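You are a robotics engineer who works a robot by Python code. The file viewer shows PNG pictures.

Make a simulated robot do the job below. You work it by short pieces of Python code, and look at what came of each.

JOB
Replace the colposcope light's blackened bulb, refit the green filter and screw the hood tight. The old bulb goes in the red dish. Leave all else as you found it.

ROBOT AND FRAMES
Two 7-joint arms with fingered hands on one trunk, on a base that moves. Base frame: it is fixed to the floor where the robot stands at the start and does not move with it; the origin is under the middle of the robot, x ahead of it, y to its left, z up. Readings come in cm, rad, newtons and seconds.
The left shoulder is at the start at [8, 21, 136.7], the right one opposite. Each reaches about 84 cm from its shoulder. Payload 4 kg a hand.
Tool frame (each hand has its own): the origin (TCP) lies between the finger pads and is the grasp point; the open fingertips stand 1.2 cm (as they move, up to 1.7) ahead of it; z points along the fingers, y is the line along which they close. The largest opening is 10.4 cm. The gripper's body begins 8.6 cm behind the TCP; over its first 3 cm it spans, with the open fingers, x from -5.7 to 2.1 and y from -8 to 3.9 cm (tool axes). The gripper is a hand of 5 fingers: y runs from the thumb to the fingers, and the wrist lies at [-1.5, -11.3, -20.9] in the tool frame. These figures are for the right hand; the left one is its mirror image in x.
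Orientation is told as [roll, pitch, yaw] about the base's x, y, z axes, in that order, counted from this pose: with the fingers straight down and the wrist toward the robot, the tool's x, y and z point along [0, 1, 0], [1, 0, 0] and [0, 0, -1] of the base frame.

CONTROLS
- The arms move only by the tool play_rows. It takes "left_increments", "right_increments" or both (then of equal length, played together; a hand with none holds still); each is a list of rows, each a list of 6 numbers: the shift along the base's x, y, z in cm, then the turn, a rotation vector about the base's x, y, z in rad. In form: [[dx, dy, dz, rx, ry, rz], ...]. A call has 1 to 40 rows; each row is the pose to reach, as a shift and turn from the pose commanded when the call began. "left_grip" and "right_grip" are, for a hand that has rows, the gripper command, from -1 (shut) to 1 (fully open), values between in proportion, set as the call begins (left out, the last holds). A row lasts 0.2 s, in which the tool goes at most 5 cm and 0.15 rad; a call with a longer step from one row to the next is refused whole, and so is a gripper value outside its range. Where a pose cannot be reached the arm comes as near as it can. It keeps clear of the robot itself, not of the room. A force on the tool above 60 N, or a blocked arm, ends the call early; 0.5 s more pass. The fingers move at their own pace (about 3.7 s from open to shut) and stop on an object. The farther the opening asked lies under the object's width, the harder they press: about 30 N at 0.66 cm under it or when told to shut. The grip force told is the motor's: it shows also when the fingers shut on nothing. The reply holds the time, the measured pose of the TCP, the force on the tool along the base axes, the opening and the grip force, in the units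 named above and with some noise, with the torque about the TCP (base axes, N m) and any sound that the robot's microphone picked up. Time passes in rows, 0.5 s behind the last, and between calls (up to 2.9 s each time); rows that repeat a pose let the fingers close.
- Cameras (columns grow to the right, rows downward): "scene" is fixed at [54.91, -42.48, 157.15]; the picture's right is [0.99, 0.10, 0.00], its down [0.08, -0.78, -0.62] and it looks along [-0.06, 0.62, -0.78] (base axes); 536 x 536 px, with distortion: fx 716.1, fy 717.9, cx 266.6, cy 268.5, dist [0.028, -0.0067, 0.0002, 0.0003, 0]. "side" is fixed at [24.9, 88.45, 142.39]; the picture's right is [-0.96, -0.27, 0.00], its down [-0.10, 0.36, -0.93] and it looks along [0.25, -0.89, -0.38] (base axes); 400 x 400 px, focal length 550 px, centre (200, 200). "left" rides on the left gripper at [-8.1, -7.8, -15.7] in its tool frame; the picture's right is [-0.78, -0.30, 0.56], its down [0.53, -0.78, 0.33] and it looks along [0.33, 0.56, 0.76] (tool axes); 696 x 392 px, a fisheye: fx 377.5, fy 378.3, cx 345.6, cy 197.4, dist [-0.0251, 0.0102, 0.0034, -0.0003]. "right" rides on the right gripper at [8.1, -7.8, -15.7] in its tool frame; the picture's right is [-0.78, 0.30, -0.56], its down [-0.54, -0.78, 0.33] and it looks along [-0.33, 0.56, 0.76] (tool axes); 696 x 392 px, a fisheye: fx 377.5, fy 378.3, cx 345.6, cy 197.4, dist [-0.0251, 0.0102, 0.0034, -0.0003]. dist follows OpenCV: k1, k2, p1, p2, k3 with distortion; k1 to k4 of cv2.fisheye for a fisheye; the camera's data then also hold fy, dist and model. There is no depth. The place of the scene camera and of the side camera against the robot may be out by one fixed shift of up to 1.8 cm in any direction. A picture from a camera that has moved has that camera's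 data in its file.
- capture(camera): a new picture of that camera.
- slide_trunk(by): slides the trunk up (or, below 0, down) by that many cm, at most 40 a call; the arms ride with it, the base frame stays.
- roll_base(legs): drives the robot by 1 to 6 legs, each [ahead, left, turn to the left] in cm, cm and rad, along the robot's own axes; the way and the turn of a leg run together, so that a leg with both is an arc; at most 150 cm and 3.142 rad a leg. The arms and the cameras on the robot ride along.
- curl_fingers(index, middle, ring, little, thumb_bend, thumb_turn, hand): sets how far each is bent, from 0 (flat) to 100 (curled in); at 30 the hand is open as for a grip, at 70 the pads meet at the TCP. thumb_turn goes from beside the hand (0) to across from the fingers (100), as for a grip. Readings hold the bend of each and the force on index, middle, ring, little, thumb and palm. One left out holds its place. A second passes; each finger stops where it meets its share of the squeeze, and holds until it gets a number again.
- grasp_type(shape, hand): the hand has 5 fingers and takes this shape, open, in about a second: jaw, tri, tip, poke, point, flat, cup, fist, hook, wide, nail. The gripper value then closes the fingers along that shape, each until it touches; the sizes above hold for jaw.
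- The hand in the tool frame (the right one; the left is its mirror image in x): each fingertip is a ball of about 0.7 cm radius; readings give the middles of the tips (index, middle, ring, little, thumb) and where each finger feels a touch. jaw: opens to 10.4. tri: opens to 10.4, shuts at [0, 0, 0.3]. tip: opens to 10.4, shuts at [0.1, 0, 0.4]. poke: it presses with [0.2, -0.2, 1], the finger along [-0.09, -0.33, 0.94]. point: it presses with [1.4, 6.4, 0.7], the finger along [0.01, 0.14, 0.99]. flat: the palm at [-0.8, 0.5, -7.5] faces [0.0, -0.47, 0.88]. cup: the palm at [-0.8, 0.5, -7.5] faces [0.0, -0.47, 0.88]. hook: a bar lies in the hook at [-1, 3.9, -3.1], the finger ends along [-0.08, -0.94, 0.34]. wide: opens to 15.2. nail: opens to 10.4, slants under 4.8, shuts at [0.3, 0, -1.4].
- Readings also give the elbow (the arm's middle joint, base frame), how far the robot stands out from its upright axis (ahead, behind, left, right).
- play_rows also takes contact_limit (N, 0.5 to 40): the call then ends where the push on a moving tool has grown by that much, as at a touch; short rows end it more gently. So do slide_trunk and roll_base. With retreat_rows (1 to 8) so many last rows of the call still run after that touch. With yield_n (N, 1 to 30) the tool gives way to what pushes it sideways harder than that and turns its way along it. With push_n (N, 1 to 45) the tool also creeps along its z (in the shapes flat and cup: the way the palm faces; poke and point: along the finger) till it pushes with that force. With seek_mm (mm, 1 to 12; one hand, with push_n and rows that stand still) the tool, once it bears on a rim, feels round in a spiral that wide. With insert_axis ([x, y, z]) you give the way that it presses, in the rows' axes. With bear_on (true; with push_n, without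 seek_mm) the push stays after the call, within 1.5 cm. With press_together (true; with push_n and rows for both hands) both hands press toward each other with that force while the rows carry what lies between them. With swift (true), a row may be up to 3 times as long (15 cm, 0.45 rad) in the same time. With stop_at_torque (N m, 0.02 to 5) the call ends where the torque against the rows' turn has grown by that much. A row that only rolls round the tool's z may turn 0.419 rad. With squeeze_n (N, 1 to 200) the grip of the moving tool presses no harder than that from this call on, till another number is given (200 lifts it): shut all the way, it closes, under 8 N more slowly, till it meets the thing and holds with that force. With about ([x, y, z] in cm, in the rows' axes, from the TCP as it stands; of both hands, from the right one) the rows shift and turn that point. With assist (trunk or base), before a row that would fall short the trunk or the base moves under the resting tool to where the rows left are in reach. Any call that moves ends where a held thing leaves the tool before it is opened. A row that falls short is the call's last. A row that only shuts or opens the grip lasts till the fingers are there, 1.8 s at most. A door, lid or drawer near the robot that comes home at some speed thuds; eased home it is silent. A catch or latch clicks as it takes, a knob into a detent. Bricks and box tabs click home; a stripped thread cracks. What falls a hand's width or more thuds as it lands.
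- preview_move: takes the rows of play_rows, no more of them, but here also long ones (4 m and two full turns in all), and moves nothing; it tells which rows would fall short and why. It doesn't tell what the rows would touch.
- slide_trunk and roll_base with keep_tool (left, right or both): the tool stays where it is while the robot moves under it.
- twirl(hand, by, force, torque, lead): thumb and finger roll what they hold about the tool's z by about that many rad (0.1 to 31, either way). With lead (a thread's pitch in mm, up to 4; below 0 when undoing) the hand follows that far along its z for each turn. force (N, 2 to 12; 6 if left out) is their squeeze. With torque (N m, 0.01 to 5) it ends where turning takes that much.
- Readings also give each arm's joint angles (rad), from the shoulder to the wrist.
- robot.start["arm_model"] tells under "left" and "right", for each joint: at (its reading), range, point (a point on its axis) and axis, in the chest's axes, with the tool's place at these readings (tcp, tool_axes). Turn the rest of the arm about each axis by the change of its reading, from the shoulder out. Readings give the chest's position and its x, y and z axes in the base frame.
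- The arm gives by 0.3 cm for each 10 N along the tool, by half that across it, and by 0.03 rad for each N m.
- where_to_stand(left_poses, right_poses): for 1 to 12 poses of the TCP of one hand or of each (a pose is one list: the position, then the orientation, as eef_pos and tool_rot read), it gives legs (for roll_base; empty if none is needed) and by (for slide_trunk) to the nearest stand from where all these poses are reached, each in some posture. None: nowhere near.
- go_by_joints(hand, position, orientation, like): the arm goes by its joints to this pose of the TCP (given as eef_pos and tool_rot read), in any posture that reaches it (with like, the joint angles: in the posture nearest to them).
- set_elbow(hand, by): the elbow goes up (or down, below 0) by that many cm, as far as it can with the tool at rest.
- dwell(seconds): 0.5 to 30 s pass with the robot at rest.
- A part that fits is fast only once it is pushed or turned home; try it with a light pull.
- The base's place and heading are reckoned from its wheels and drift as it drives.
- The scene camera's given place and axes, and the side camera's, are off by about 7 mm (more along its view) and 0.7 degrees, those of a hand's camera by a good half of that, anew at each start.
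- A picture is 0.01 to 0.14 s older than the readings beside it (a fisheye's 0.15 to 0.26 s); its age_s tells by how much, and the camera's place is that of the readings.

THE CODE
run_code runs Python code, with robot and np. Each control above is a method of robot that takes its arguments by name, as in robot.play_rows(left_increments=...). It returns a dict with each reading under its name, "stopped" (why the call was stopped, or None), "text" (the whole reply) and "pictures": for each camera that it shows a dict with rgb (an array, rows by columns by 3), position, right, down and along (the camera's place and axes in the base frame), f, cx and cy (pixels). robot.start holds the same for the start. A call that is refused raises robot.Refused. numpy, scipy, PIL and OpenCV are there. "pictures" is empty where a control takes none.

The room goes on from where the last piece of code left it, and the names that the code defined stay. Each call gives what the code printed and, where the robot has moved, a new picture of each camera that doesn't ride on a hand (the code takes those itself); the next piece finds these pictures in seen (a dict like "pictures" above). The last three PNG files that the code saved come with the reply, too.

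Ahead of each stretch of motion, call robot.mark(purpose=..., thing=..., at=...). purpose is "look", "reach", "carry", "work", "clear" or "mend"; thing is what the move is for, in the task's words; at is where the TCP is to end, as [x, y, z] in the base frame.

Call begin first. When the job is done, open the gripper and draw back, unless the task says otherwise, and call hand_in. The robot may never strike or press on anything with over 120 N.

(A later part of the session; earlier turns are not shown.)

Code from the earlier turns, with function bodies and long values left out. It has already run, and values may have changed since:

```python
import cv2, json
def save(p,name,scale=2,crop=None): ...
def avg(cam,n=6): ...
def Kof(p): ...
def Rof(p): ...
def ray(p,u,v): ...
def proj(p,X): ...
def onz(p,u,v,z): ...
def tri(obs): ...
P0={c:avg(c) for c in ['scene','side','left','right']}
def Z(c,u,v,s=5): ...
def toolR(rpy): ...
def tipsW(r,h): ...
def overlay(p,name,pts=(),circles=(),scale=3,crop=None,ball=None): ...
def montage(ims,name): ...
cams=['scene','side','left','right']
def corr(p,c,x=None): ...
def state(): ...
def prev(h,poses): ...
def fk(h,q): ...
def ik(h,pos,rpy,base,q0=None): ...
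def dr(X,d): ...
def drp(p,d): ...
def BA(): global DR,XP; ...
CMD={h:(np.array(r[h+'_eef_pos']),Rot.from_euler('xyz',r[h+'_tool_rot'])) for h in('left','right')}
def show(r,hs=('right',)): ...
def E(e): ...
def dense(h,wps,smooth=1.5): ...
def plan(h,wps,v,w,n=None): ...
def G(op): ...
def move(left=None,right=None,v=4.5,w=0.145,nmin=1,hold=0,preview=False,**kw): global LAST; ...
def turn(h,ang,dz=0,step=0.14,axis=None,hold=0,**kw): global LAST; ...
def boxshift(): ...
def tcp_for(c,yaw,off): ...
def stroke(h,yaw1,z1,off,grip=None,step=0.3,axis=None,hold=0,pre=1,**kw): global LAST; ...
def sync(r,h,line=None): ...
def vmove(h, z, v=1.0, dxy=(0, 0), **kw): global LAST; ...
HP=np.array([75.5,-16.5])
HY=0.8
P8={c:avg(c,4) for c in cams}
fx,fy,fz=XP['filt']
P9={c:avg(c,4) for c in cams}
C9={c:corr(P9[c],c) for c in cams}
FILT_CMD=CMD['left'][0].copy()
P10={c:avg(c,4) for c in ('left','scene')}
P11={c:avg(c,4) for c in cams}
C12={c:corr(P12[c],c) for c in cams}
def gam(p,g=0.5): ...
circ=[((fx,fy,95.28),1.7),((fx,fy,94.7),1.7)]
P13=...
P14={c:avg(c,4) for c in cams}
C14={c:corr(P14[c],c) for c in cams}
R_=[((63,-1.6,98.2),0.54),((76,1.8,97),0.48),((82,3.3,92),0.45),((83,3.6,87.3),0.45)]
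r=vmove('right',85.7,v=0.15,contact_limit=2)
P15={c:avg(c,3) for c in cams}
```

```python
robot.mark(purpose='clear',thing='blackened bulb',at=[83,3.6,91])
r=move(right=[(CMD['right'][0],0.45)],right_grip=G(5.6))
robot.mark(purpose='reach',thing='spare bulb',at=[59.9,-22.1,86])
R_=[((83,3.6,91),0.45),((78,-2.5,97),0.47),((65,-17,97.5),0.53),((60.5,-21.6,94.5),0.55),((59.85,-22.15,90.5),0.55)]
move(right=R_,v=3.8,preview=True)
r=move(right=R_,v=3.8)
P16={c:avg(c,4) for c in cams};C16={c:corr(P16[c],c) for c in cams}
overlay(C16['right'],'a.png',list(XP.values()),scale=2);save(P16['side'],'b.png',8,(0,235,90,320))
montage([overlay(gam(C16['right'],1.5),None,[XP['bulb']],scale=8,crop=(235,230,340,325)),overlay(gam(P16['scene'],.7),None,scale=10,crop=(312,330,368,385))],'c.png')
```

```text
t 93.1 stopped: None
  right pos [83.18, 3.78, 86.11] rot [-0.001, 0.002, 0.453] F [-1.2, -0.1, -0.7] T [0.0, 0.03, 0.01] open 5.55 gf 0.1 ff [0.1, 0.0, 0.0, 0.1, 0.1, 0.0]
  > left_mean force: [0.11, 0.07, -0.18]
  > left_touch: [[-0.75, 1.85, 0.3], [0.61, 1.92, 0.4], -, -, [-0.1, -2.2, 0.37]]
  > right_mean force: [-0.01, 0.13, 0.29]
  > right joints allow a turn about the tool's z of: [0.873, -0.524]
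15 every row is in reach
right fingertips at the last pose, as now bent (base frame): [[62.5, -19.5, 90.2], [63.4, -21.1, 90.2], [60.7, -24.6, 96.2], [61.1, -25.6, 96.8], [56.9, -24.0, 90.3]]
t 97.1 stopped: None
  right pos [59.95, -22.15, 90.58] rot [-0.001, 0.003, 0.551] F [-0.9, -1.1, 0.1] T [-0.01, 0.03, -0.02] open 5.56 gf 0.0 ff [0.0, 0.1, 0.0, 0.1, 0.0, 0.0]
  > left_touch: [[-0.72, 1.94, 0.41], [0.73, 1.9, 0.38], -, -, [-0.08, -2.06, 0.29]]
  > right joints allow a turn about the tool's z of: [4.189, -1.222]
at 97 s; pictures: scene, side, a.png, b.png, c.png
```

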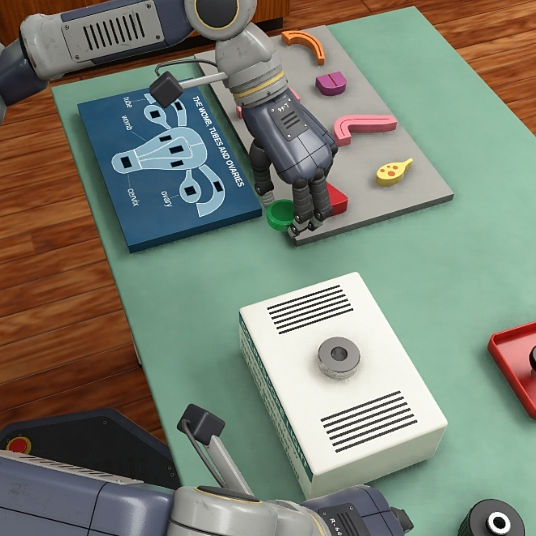

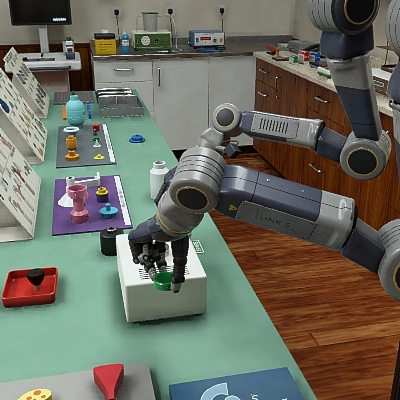

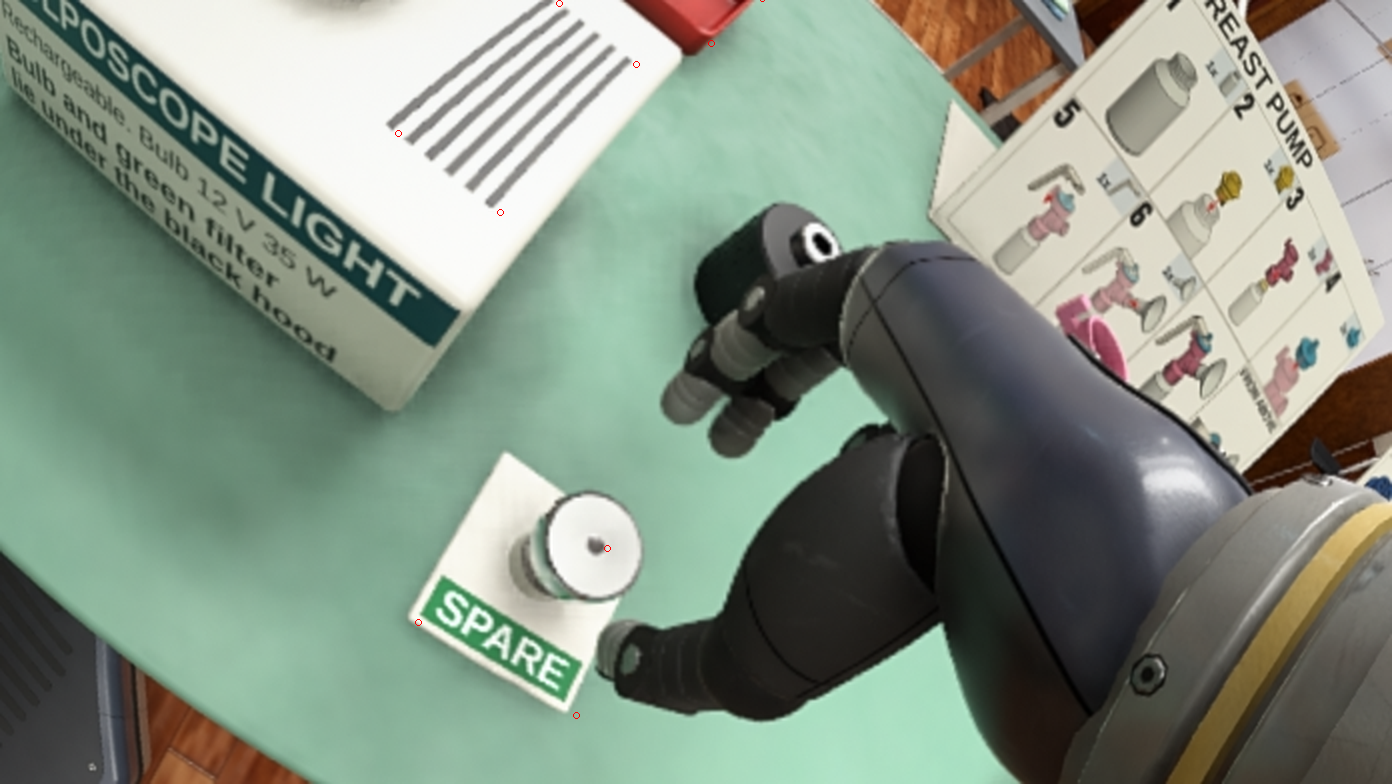

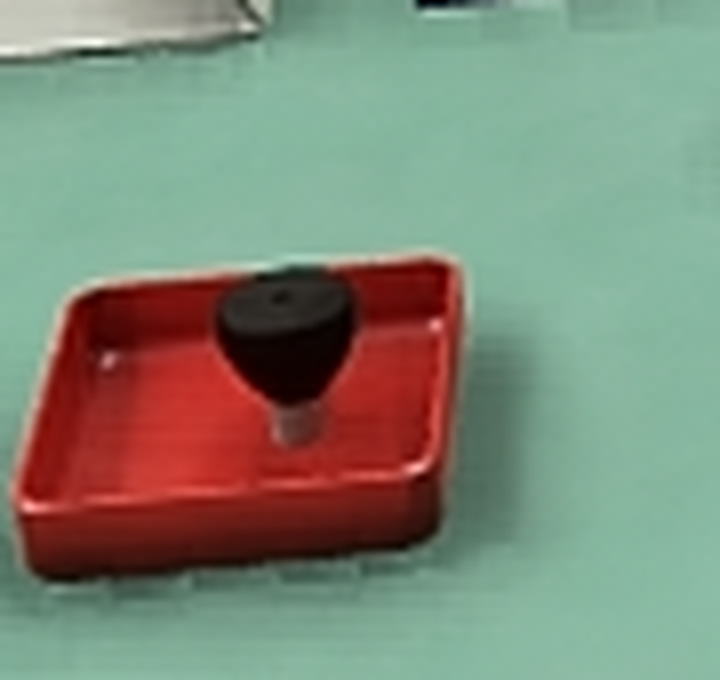

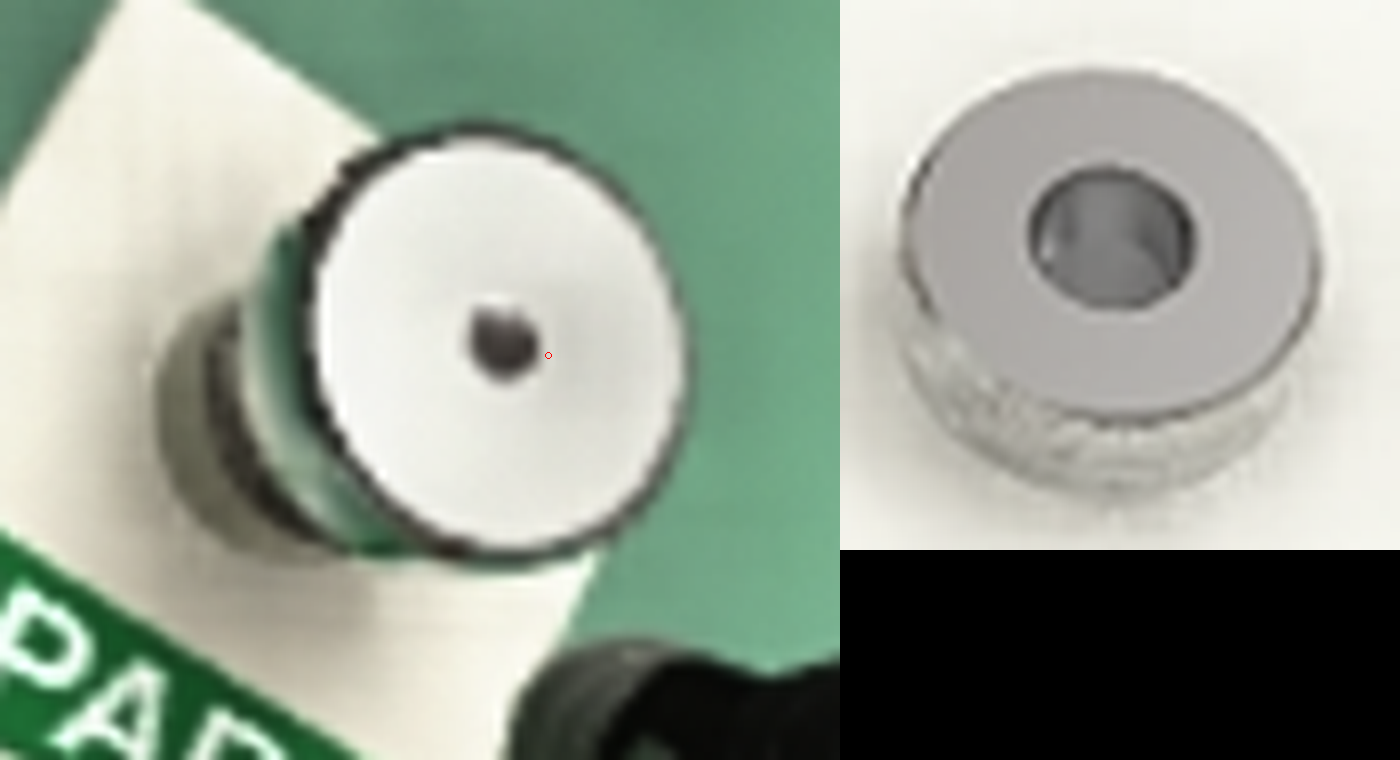

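```python
a=onz(C12['right'],*Z((235,238),1240-672,346,9),95.3)-C12['right']['position']
b=onz(C16['right'],*Z((235,230),503,344,8),86.3)-C16['right']['position']
print(a,b,b-a)
d=(b-a);tgt=CMD['right'][0]+[d[0]-0.02,d[1]+0.02,0];tgt[2]=86.02;print(tgt)
r=move(right=[(tgt,0.55)],v=2)
P17=avg('right',3)
if abs(r['right_eef_pos'][2]-86.03)<0.22:
    r=move(right=[(CMD['right'][0],0.55)],right_grip=-1,squeeze_n=12)
    print(r['right_fingertips'])
    P18=avg('right',3)
    robot.mark(purpose='carry',thing='spare bulb',at=[tgt[0],tgt[1],88.6])
    r=vmove('right',88.6,v=0.35,contact_limit=5)
    P19=avg('right',3)
    montage([overlay(gam(p,1),None,scale=3,crop=(240,170,400,340)) for p in(P17,P18,P19)],'a.png')
```

```text
[ 11.064  -2.502 -20.211] [ 11.088  -2.315 -20.122] [0.024 0.186 0.089]
[ 59.854 -21.944  86.02 ]
t 98.1 stopped: None
  right pos [59.95, -21.8, 86.11] rot [-0.001, 0.003, 0.551] F [0.4, 0.7, 0.4] T [-0.04, 0.01, 0.01] open 5.56 gf 0.0 ff [0.0, 0.0, 0.0, 0.1, 0.0, 0.1]
  > left_touch: [[-0.72, 1.94, 0.41], [0.71, 1.89, 0.41], -, -, [-0.05, -2.02, 0.27]]
  > right joints allow a turn about the tool's z of: [3.84, -2.094]
t 100.0 stopped: None
  right pos [59.87, -21.88, 86.09] rot [-0.001, 0.003, 0.551] F [0.4, -0.2, -0.3] T [0.07, -0.03, -0.02] open 2.55 gf 11.6 ff [6.3, 6.1, 0.0, 0.0, 12.0, 0.1]
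  > left_mean force: [0.08, 0.01, -0.2]
  > left_touch: [[-0.75, 1.95, 0.47], [0.7, 1.89, 0.4], -, -, [0.02, -2.08, 0.32]]
  > right_mean force: [-0.21, 0.01, 0.04]
  > right_touch: [[0.68, 1.35, 0.44], [-0.77, 1.39, 0.35], -, -, [0.0, -1.94, 0.37]]
  > right joints allow a turn about the tool's z of: [3.84, -2.094]
[[0.84, 1.89, 0.45], [-0.89, 1.84, 0.41], [-2.44, -0.72, -6.12], [-3.59, -0.68, -6.71], [-0.02, -2.36, 0.3]]
t 101.9 stopped: None
  right pos [59.84, -21.96, 88.72] rot [-0.002, 0.003, 0.549] F [-0.5, -0.4, -0.1] T [-0.01, -0.01, 0.01] open 2.58 gf 11.5 ff [6.3, 5.6, 0.0, 0.0, 12.3, 0.0]
  > left_touch: [[-0.73, 1.94, 0.39], [0.72, 1.83, 0.36], -, -, [-0.05, -2.07, 0.26]]
  > right_touch: [[0.73, 1.39, 0.41], [-0.69, 1.3, 0.44], -, -, [0.01, -1.92, 0.33]]
  > right joints allow a turn about the tool's z of: [4.189, -1.396]
at 102 s; pictures: scene, side, a.png
```

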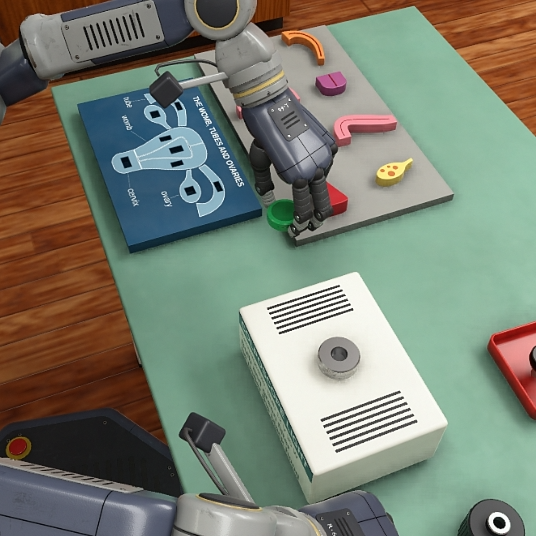

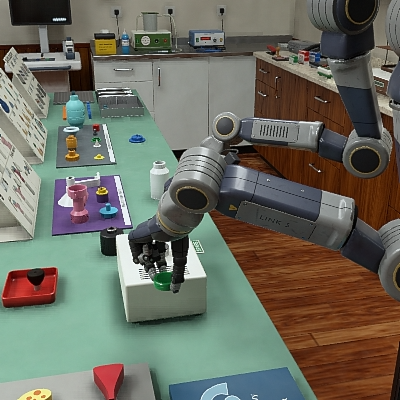

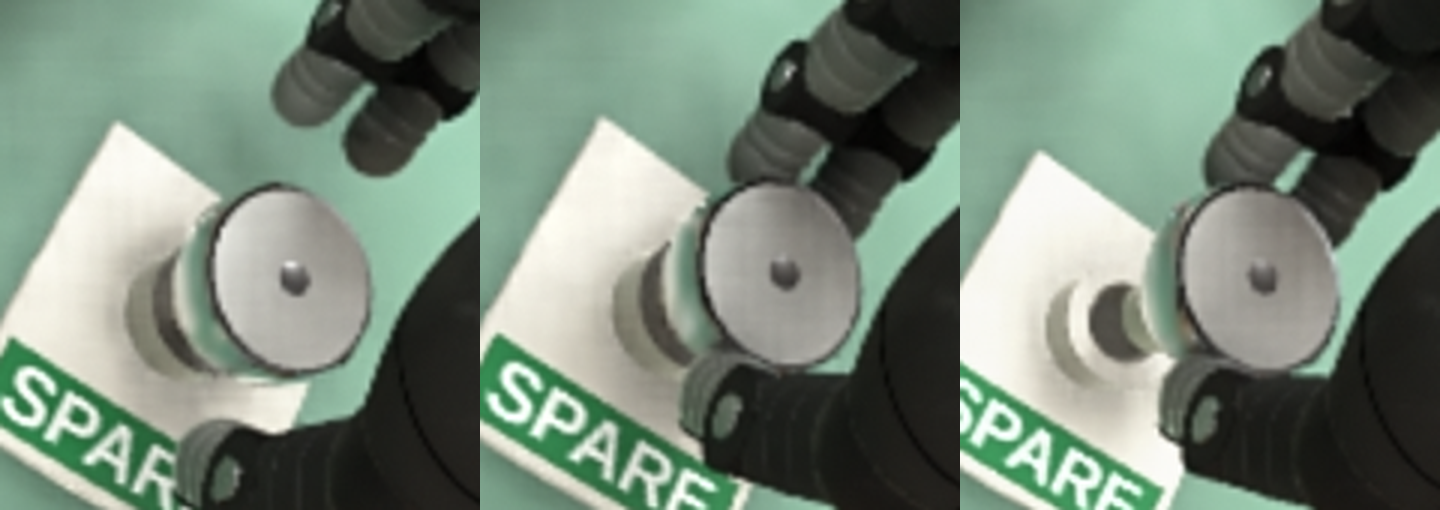

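```python
robot.mark(purpose='carry',thing='spare bulb',at=[59.3,-2.45,95.05])
p=CMD['right'][0]
R_=[((p[0],p[1]+0.3,94),0.55),((59.7,-18.5,97.8),0.55),((59.3,-7,98.5),0.55),((59.17,-2.5,97.4),0.55)]
r=move(right=R_,v=3.2)
P20={c:avg(c,4) for c in cams};C20={c:corr(P20[c],c) for c in cams}
montage([overlay(gam(P20['scene'],1),None,scale=8,crop=(295,300,385,390)),overlay(gam(P20['left'],1),None,scale=8,crop=(330,0,430,80))],'c.png')
montage([overlay(gam(P20['right'],1),None,scale=4,crop=(240,170,400,340)),overlay(gam(P14['right'],1),None,scale=4,crop=(240,170,400,340))],'a.png')
```

```text
t 105.2 stopped: None
  right pos [59.38, -2.51, 97.71] rot [-0.001, 0.003, 0.552] F [-0.3, 0.3, -0.6] T [0.02, 0.0, -0.01] open 2.57 gf 12.1 ff [6.0, 5.7, 0.0, 0.0, 12.1, 0.0]
  > left_touch: [[-0.72, 1.94, 0.48], [0.6, 1.84, 0.42], -, -, [0.03, -2.11, 0.32]]
  > right_touch: [[0.72, 1.3, 0.34], [-0.7, 1.25, 0.33], -, -, [-0.15, -1.94, 0.24]]
  > right joints allow a turn about the tool's z of: [3.491, -1.571]
at 105 s; pictures: scene, side, c.png, a.png
```

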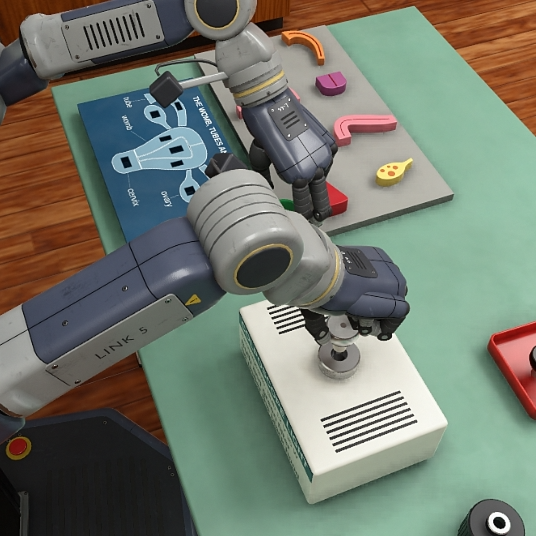

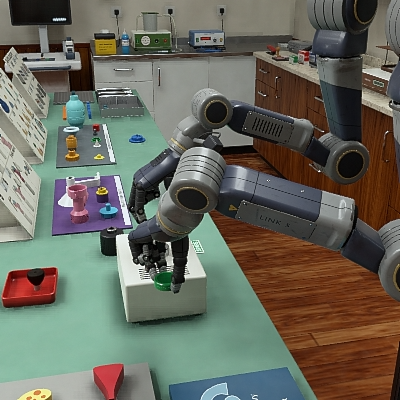

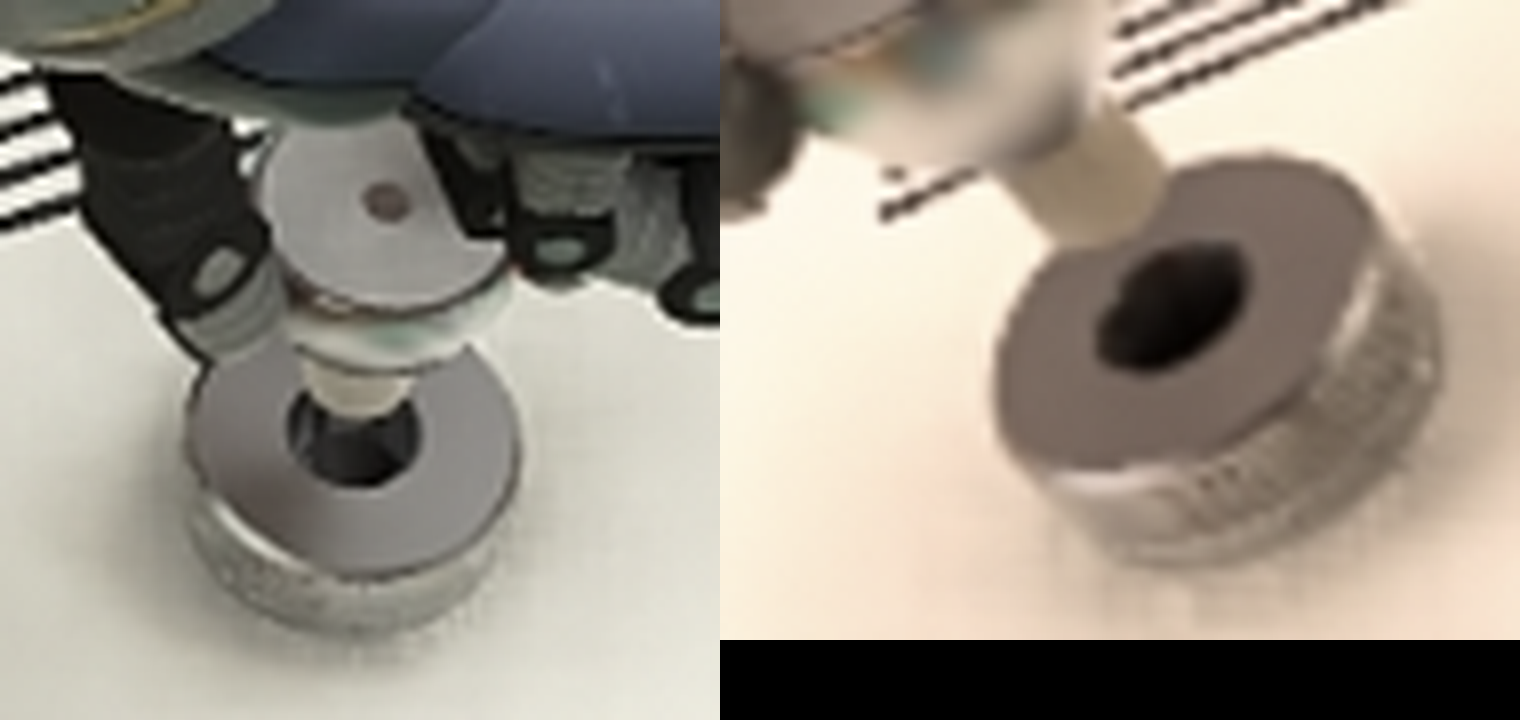

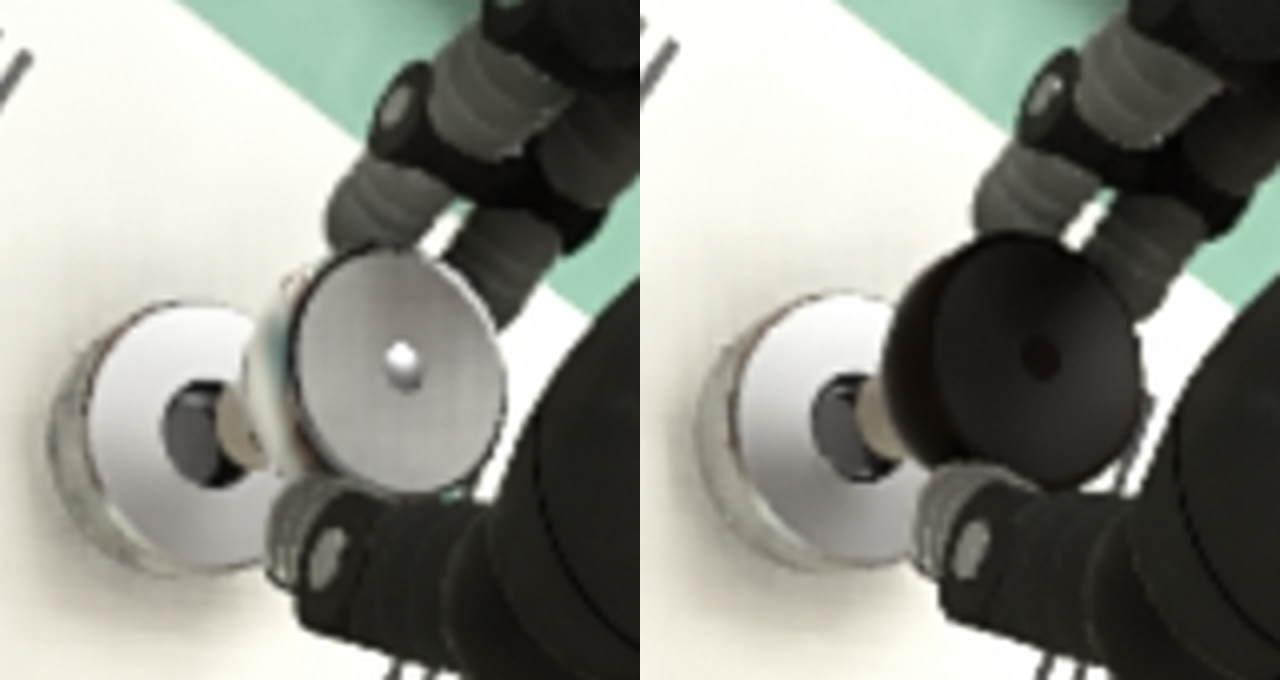

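```python
s=tri([(C20['scene'],*Z((295,300),358,378,8)),(C20['left'],*Z((330,0),1106-720,202,8))]);h_=tri([(C20['scene'],*Z((295,300),355,432,8)),(C20['left'],*Z((330,0),1172-720,305,8))])
print(s,h_);d=np.clip((h_[0]-s[0])[:2],-.2,.2);print(d)
r=vmove('right',96.6,v=0.4,dxy=d)
r=vmove('right',94.5,v=0.2,contact_limit=4)
P21={c:avg(c,4) for c in cams}
montage([overlay(P21['scene'],None,scale=8,crop=(295,300,385,390)),overlay(P13['scene'],None,scale=8,crop=(295,300,385,390))],'c.png')
montage([overlay(P21['left'],None,scale=7,crop=(330,0,430,80)),overlay(P13['left'],None,scale=7,crop=(330,0,430,80))],'b.png')
montage([overlay(P21['right'],None,scale=4,crop=(240,170,400,340)),overlay(P13['right'],None,scale=4,crop=(240,170,400,340))],'a.png')
```

```text
(array([59.13 , -2.624, 93.931]), [0.06, 0.06]) (array([59.217, -2.52 , 92.457]), [0.05, 0.05])
[0.088 0.104]
t 106.9 stopped: None
  right pos [59.32, -2.3, 96.66] rot [-0.001, 0.003, 0.552] F [-0.2, -0.2, -0.1] T [0.0, 0.0, 0.01] open 2.51 gf 12.2 ff [6.3, 5.5, 0.0, 0.1, 12.1, 0.1]
  > left_touch: [[-0.69, 1.78, 0.38], [0.59, 1.9, 0.42], -, -, [-0.06, -2.2, 0.33]]
  > right_touch: [[0.7, 1.27, 0.39], [-0.73, 1.33, 0.32], -, -, [-0.09, -2.02, 0.22]]
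  > right joints allow a turn about the tool's z of: [3.491, -1.571]
t 109.9 stopped: stopped in row 11 (right hand): the force on the tool changed by as much as was asked; the commanded pose now lies on the row's line, as far along as the tool got
  right pos [59.4, -2.27, 95.02] rot [-0.002, 0.0, 0.55] F [0.9, -1.1, -0.4] T [-0.02, 0.01, -0.02] open 2.51 gf 12.4 ff [6.3, 6.0, 0.0, 0.1, 12.2, 0.0]
  > left_touch: [[-0.71, 1.8, 0.41], [0.52, 1.88, 0.4], -, -, [-0.01, -2.23, 0.29]]
  > right_touch: [[0.74, 1.35, 0.39], [-0.7, 1.35, 0.47], -, -, [0.04, -1.96, 0.28]]
  > right joints allow a turn about the tool's z of: [3.491, -1.745]
  > stopped in row 11 (right hand): the force on the tool changed by as much as was asked; the commanded pose now lies on the row's line, as far along as the tool got
at 110 s; pictures: scene, side, c.png, b.png, a.png
```

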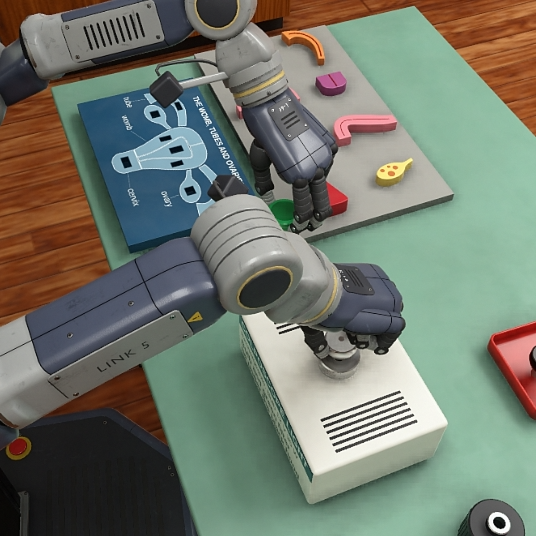

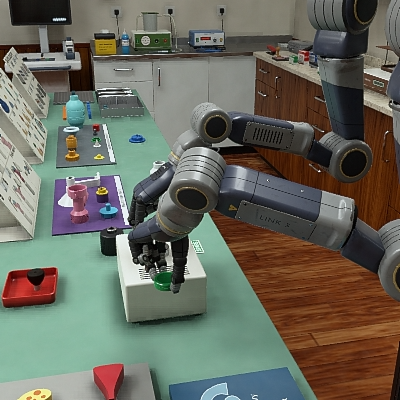

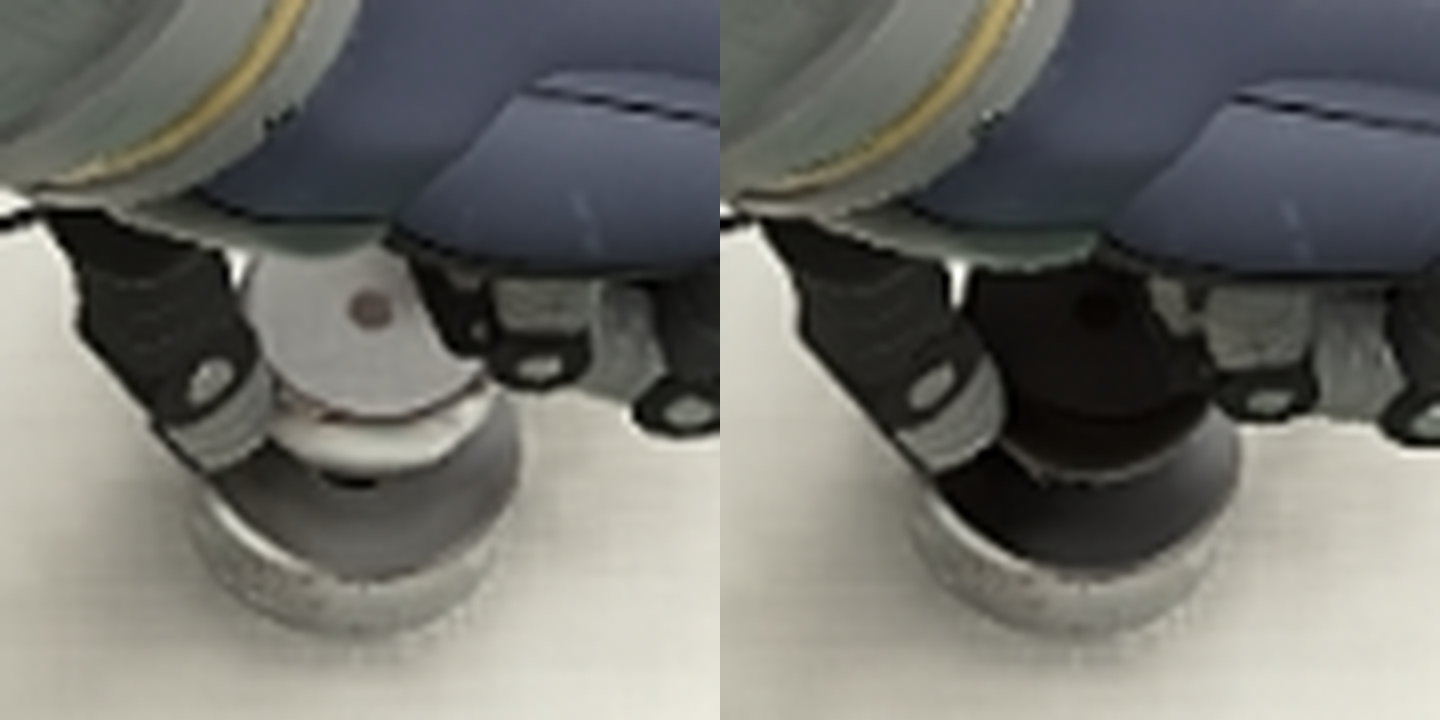

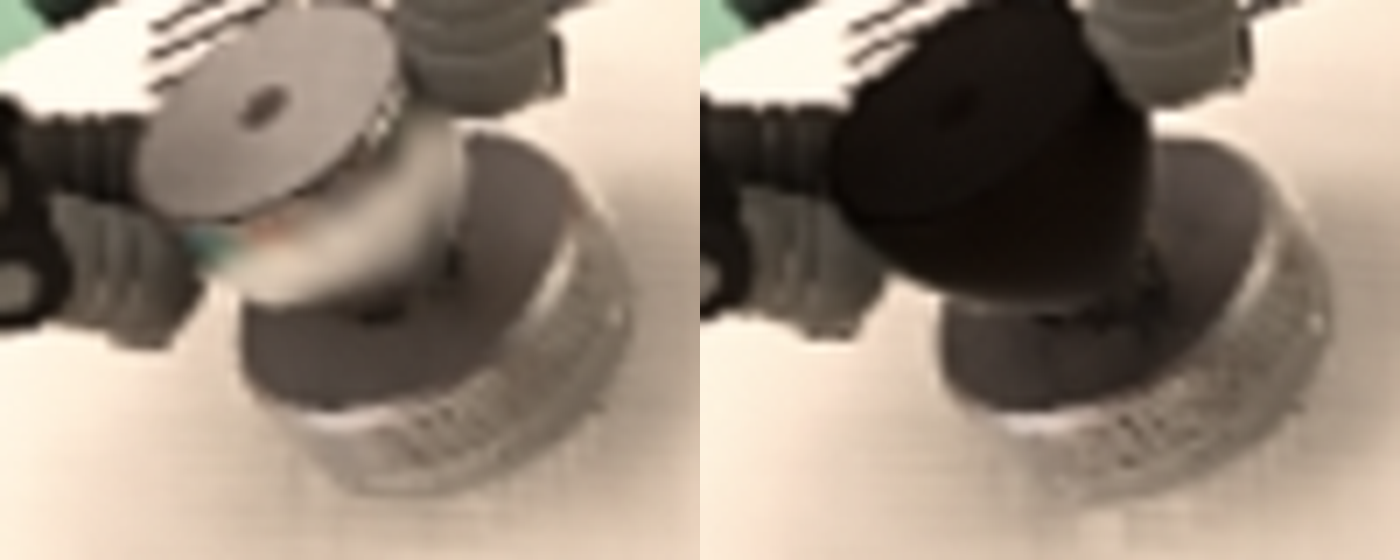

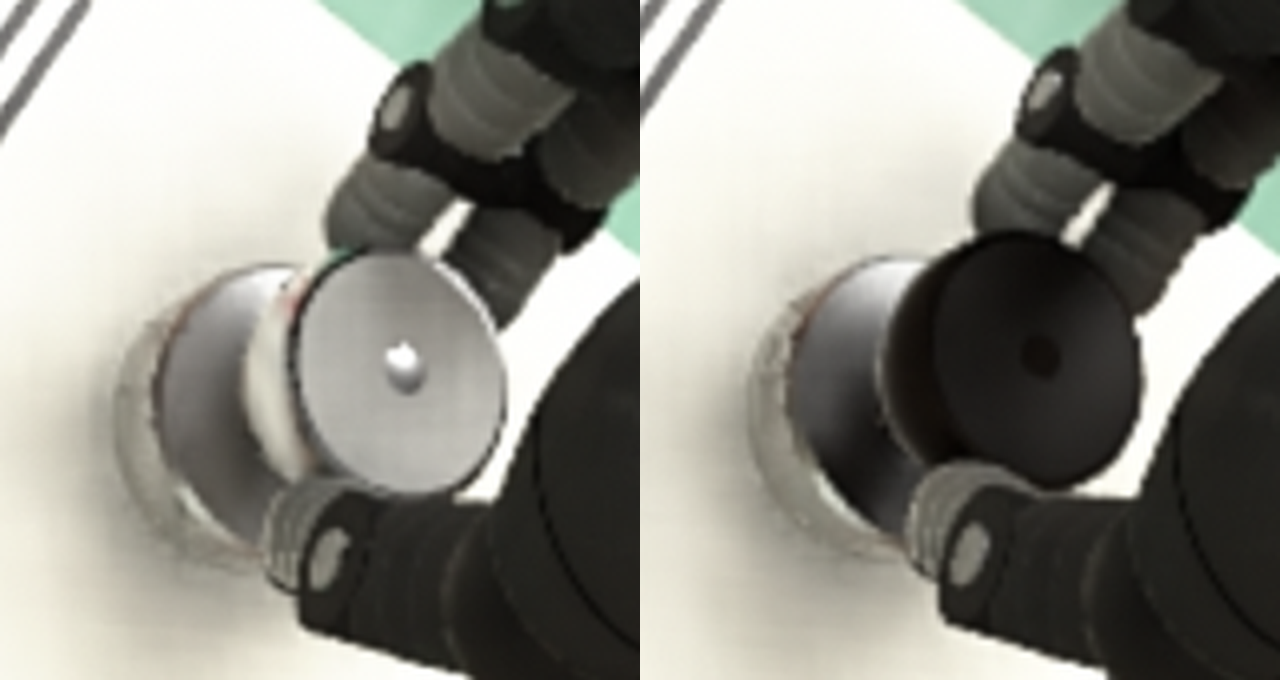

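```python
robot.mark(purpose='clear',thing='spare bulb',at=[59.3,-2.4,98.5])
r=move(right=[(CMD['right'][0],0.55)],right_grip=G(6.8))
p=CMD['right'][0]
robot.mark(purpose='carry',thing='green filter',at=[59.2,-2.45,95.6])
R_=[((p[0],p[1],98.5),0.55),((64,-7.5,100),0.62),((73,-15,97.5),0.76),((HP[0],HP[1],92),HY)]
L_=[((53,11.5,98),-0.68),((57,3,99),-0.63),((FILT_CMD[0],FILT_CMD[1],97.6),-0.6)]
nR=plan('right',R_,3,.145);nL=plan('left',L_,3,.145);lag=4
rr=plan('right',R_,3,.145,nR);ll=[[0.]*6]*lag+plan('left',L_,3,.145,nL)
n=max(len(rr),len(ll));rr+=[rr[-1]]*(n-len(rr));ll+=[ll[-1]]*(n-len(ll))
pv=robot.preview_move(left_increments=ll,right_increments=rr)['text'];print(nR,nL,pv)
if pv.startswith('every'):
    r=robot.play_rows(left_increments=ll,right_increments=rr);show(r,('left','right'))
    CMD['left']=(np.array(L_[-1][0]),E(-0.6));CMD['right']=(np.array(R_[-1][0]),E(HY))
P22={c:avg(c,4) for c in cams};C22={c:corr(P22[c],c) for c in cams}
montage([overlay(P22['left'],None,scale=4,crop=(280,170,440,370)),overlay(P11['left'],None,scale=4,crop=(280,170,440,370))],'a.png')
montage([overlay(P22['scene'],None,scale=8,crop=(295,290,385,380)),overlay(P11['scene'],None,scale=8,crop=(295,290,385,380))],'b.png')
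montage([overlay(P22['side'],None,scale=12,crop=(125,205,190,265)),overlay(P11['side'],None,scale=12,crop=(125,205,190,265))],'c.png')
```

```text
t 111.6 stopped: None
  right pos [59.42, -2.52, 94.86] rot [-0.002, 0.004, 0.551] F [0.4, 0.4, -0.1] T [-0.01, 0.02, 0.02] open 7.03 gf 0.0 ff [0.1, 0.0, 0.0, 0.1, 0.1, 0.0]
  > left_mean force: [0.0, -0.03, -0.28]
  > left_touch: [[-0.75, 1.82, 0.43], [0.59, 1.93, 0.44], -, -, [-0.26, -2.3, 0.31]]
  > right_mean force: [0.22, 0.01, 0.33]
  > right joints allow a turn about the tool's z of: [3.491, -1.745]
13 9 every row is in reach
left fingertips at the last pose, as now bent (base frame): [[60.6, -4.7, 97.2], [61.6, -3.3, 97.2], [60.3, -0.3, 104.2], [60.8, 0.7, 104.7], [56.9, -1.2, 97.3]]
right fingertips at the last pose, as now bent (base frame): [[77.8, -12.9, 91.5], [79.1, -14.2, 91.5], [76.9, -18.7, 97.5], [77.6, -19.5, 98.1], [72.7, -19.5, 91.6]]
t 115.4 stopped: None
  left pos [59.2, -2.59, 97.59] rot [0.003, 0.005, -0.601] F [0.3, 0.4, -0.6] T [-0.01, 0.02, 0.01] open 3.3 gf 10.4 ff [5.6, 4.7, 0.0, 0.0, 9.9, 0.1]
  right pos [75.57, -16.62, 92.01] rot [0.001, 0.006, 0.8] F [-0.2, 0.4, -0.6] T [-0.01, 0.02, 0.01] open 7.03 gf 0.0 ff [0.0, 0.1, 0.1, 0.0, 0.0, 0.0]
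  > left_touch: [[-0.72, 1.81, 0.46], [0.55, 1.96, 0.4], -, -, [-0.05, -2.21, 0.27]]
  > left joints allow a turn about the tool's z of: [2.269, -2.793]
  > right joints allow a turn about the tool's z of: [2.967, -1.396]
at 115 s; pictures: scene, side, a.png, b.png, c.png
```

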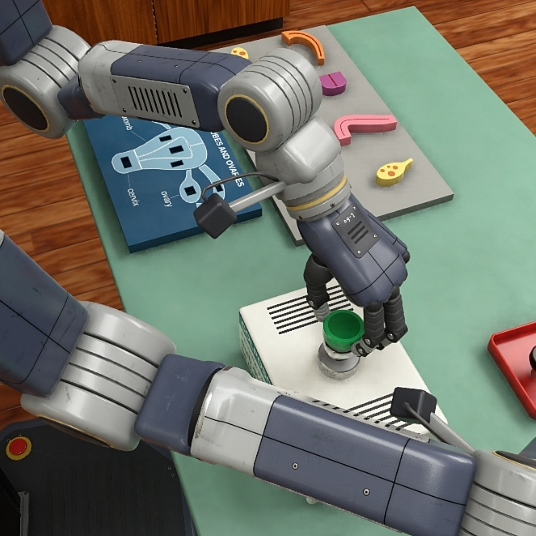

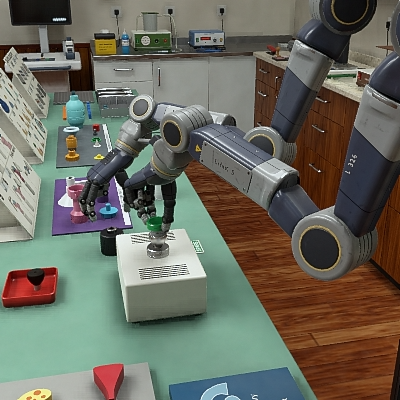

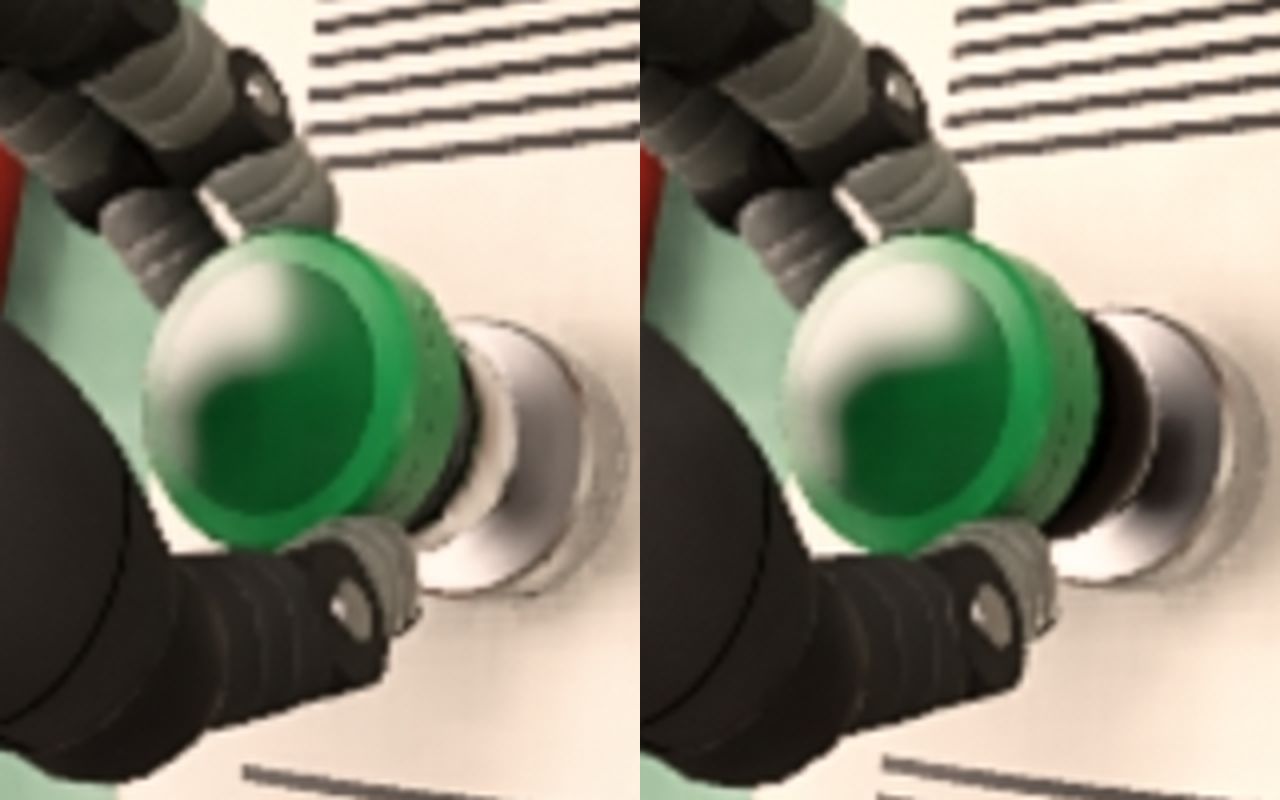

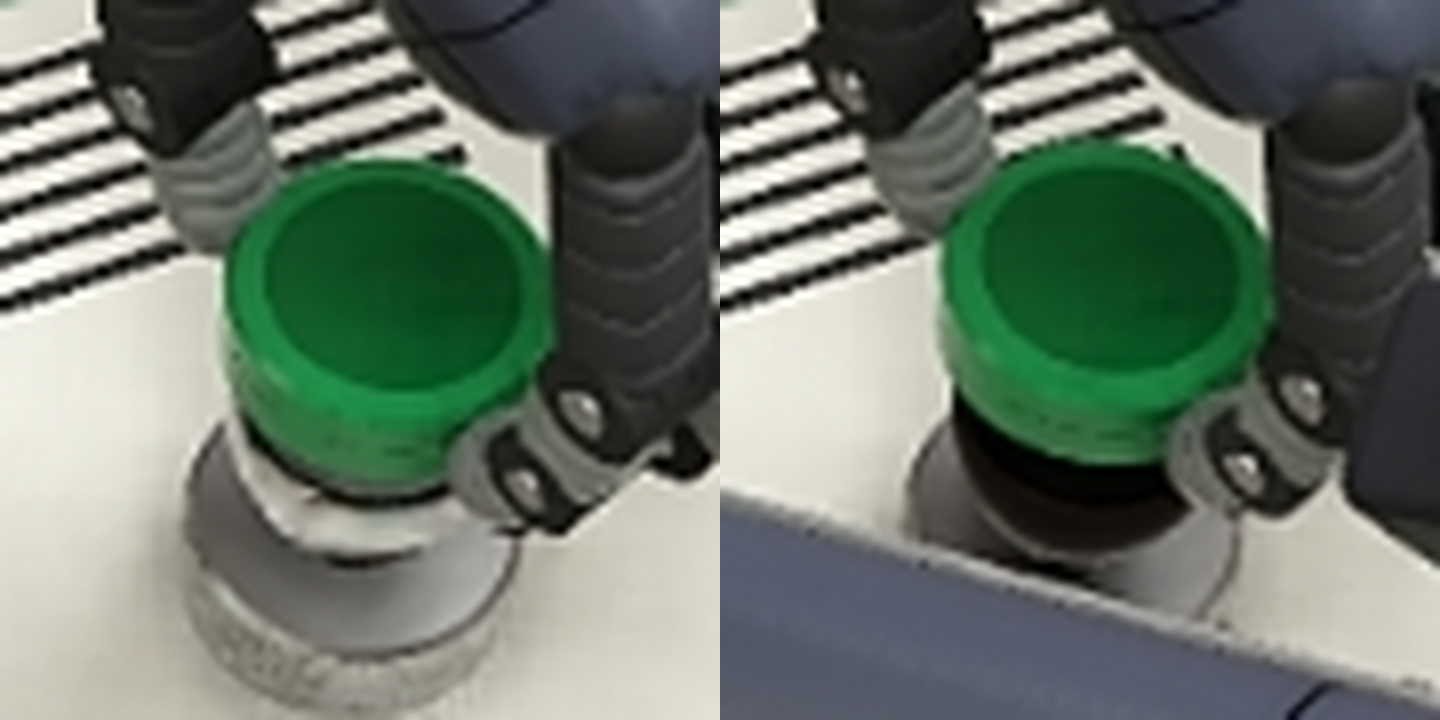

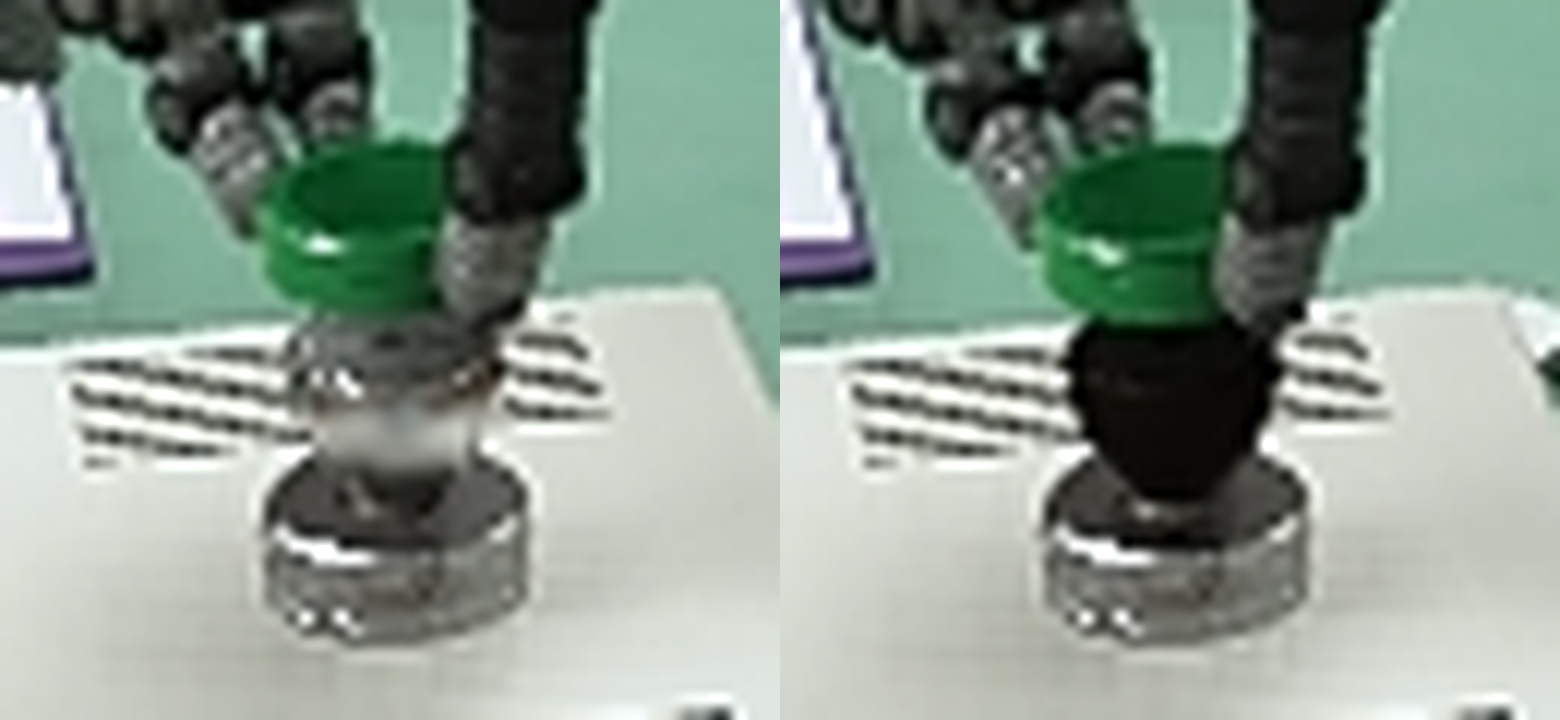

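```python
def greenc(p,crop=(315,300,372,365)):
    im=np.asarray(p['rgb'],np.float32)[crop[1]:crop[3],crop[0]:crop[2]];im=cv2.resize(im,None,fx=8,fy=8,interpolation=cv2.INTER_CUBIC)
    m=(im[...,1]-0.5*(im[...,0]+im[...,2]))>22;ys,xs=np.nonzero(m);return Z(crop,xs.mean()+.5,ys.mean()+.5,8)
g0=onz(C22['scene'],*greenc(P8['scene']),95.15);g1=onz(C22['scene'],*greenc(P22['scene']),95.15+1.98);g2=onz(C22['scene'],*greenc(P11['scene']),95.15+1.95)
print(g0,g1,g2);d=np.clip((g0-g1)[:2],-.25,.25);print(d)
r=vmove('left',96.7,v=0.4,dxy=d)
P23=avg('scene',3);g3=onz(C22['scene'],*greenc(P23),95.15+r['left_eef_pos'][2]-95.62);print(g3-g0)
if np.linalg.norm((g3-g0)[:2])<0.16:
    r=vmove('left',95.1,v=0.15,contact_limit=3)
P24={c:avg(c,4) for c in cams}
print(onz(C22['scene'],*greenc(P24['scene']),95.15)-g0)
montage([overlay(P24['left'],None,scale=4,crop=(280,170,440,370)),overlay(P10['left'],None,scale=4,crop=(280,170,440,370))],'a.png')
montage([overlay(P24['scene'],None,scale=8,crop=(295,300,385,390)),overlay(P10['scene'],None,scale=8,crop=(295,300,385,390))],'b.png')
montage([overlay(P24['side'],None,scale=12,crop=(125,205,190,265)),overlay(P9['side'],None,scale=12,crop=(125,205,190,265))],'c.png')
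```

```text
[59.186 -2.488 95.15 ] [59.117 -2.57  97.13 ] [59.069 -2.296 97.1  ]
[0.069 0.082]
t 116.5 stopped: None
  left pos [59.33, -2.52, 96.72] rot [0.002, 0.002, -0.591] F [-0.3, -0.6, 0.3] T [0.01, 0.02, -0.03] open 3.3 gf 9.8 ff [5.5, 4.7, 0.1, 0.0, 10.0, 0.2]
  > left_touch: [[-0.59, 1.82, 0.37], [0.6, 1.91, 0.43], -, -, [-0.08, -2.24, 0.31]]
  > left joints allow a turn about the tool's z of: [2.094, -2.618]
[ 0.046 -0.019  1.1  ]
t 119.2 stopped: stopped in row 11 (left hand): the force on the tool changed by as much as was asked; the commanded pose now lies on the row's line, as far along as the tool got
  left pos [59.45, -2.53, 95.55] rot [0.002, 0.004, -0.591] F [-0.6, 0.3, 1.7] T [0.03, 0.01, 0.01] open 3.31 gf 9.4 ff [5.4, 4.6, 0.0, 0.0, 10.4, 0.0]
  > left_touch: [[-0.76, 1.84, 0.44], [0.67, 1.97, 0.44], -, -, [-0.13, -2.2, 0.29]]
  > left joints allow a turn about the tool's z of: [2.094, -2.618]
  > stopped in row 11 (left hand): the force on the tool changed by as much as was asked; the commanded pose now lies on the row's line, as far along as the tool got
[0.029 0.02  0.   ]
at 119 s; pictures: scene, side, a.png, b.png, c.png
```

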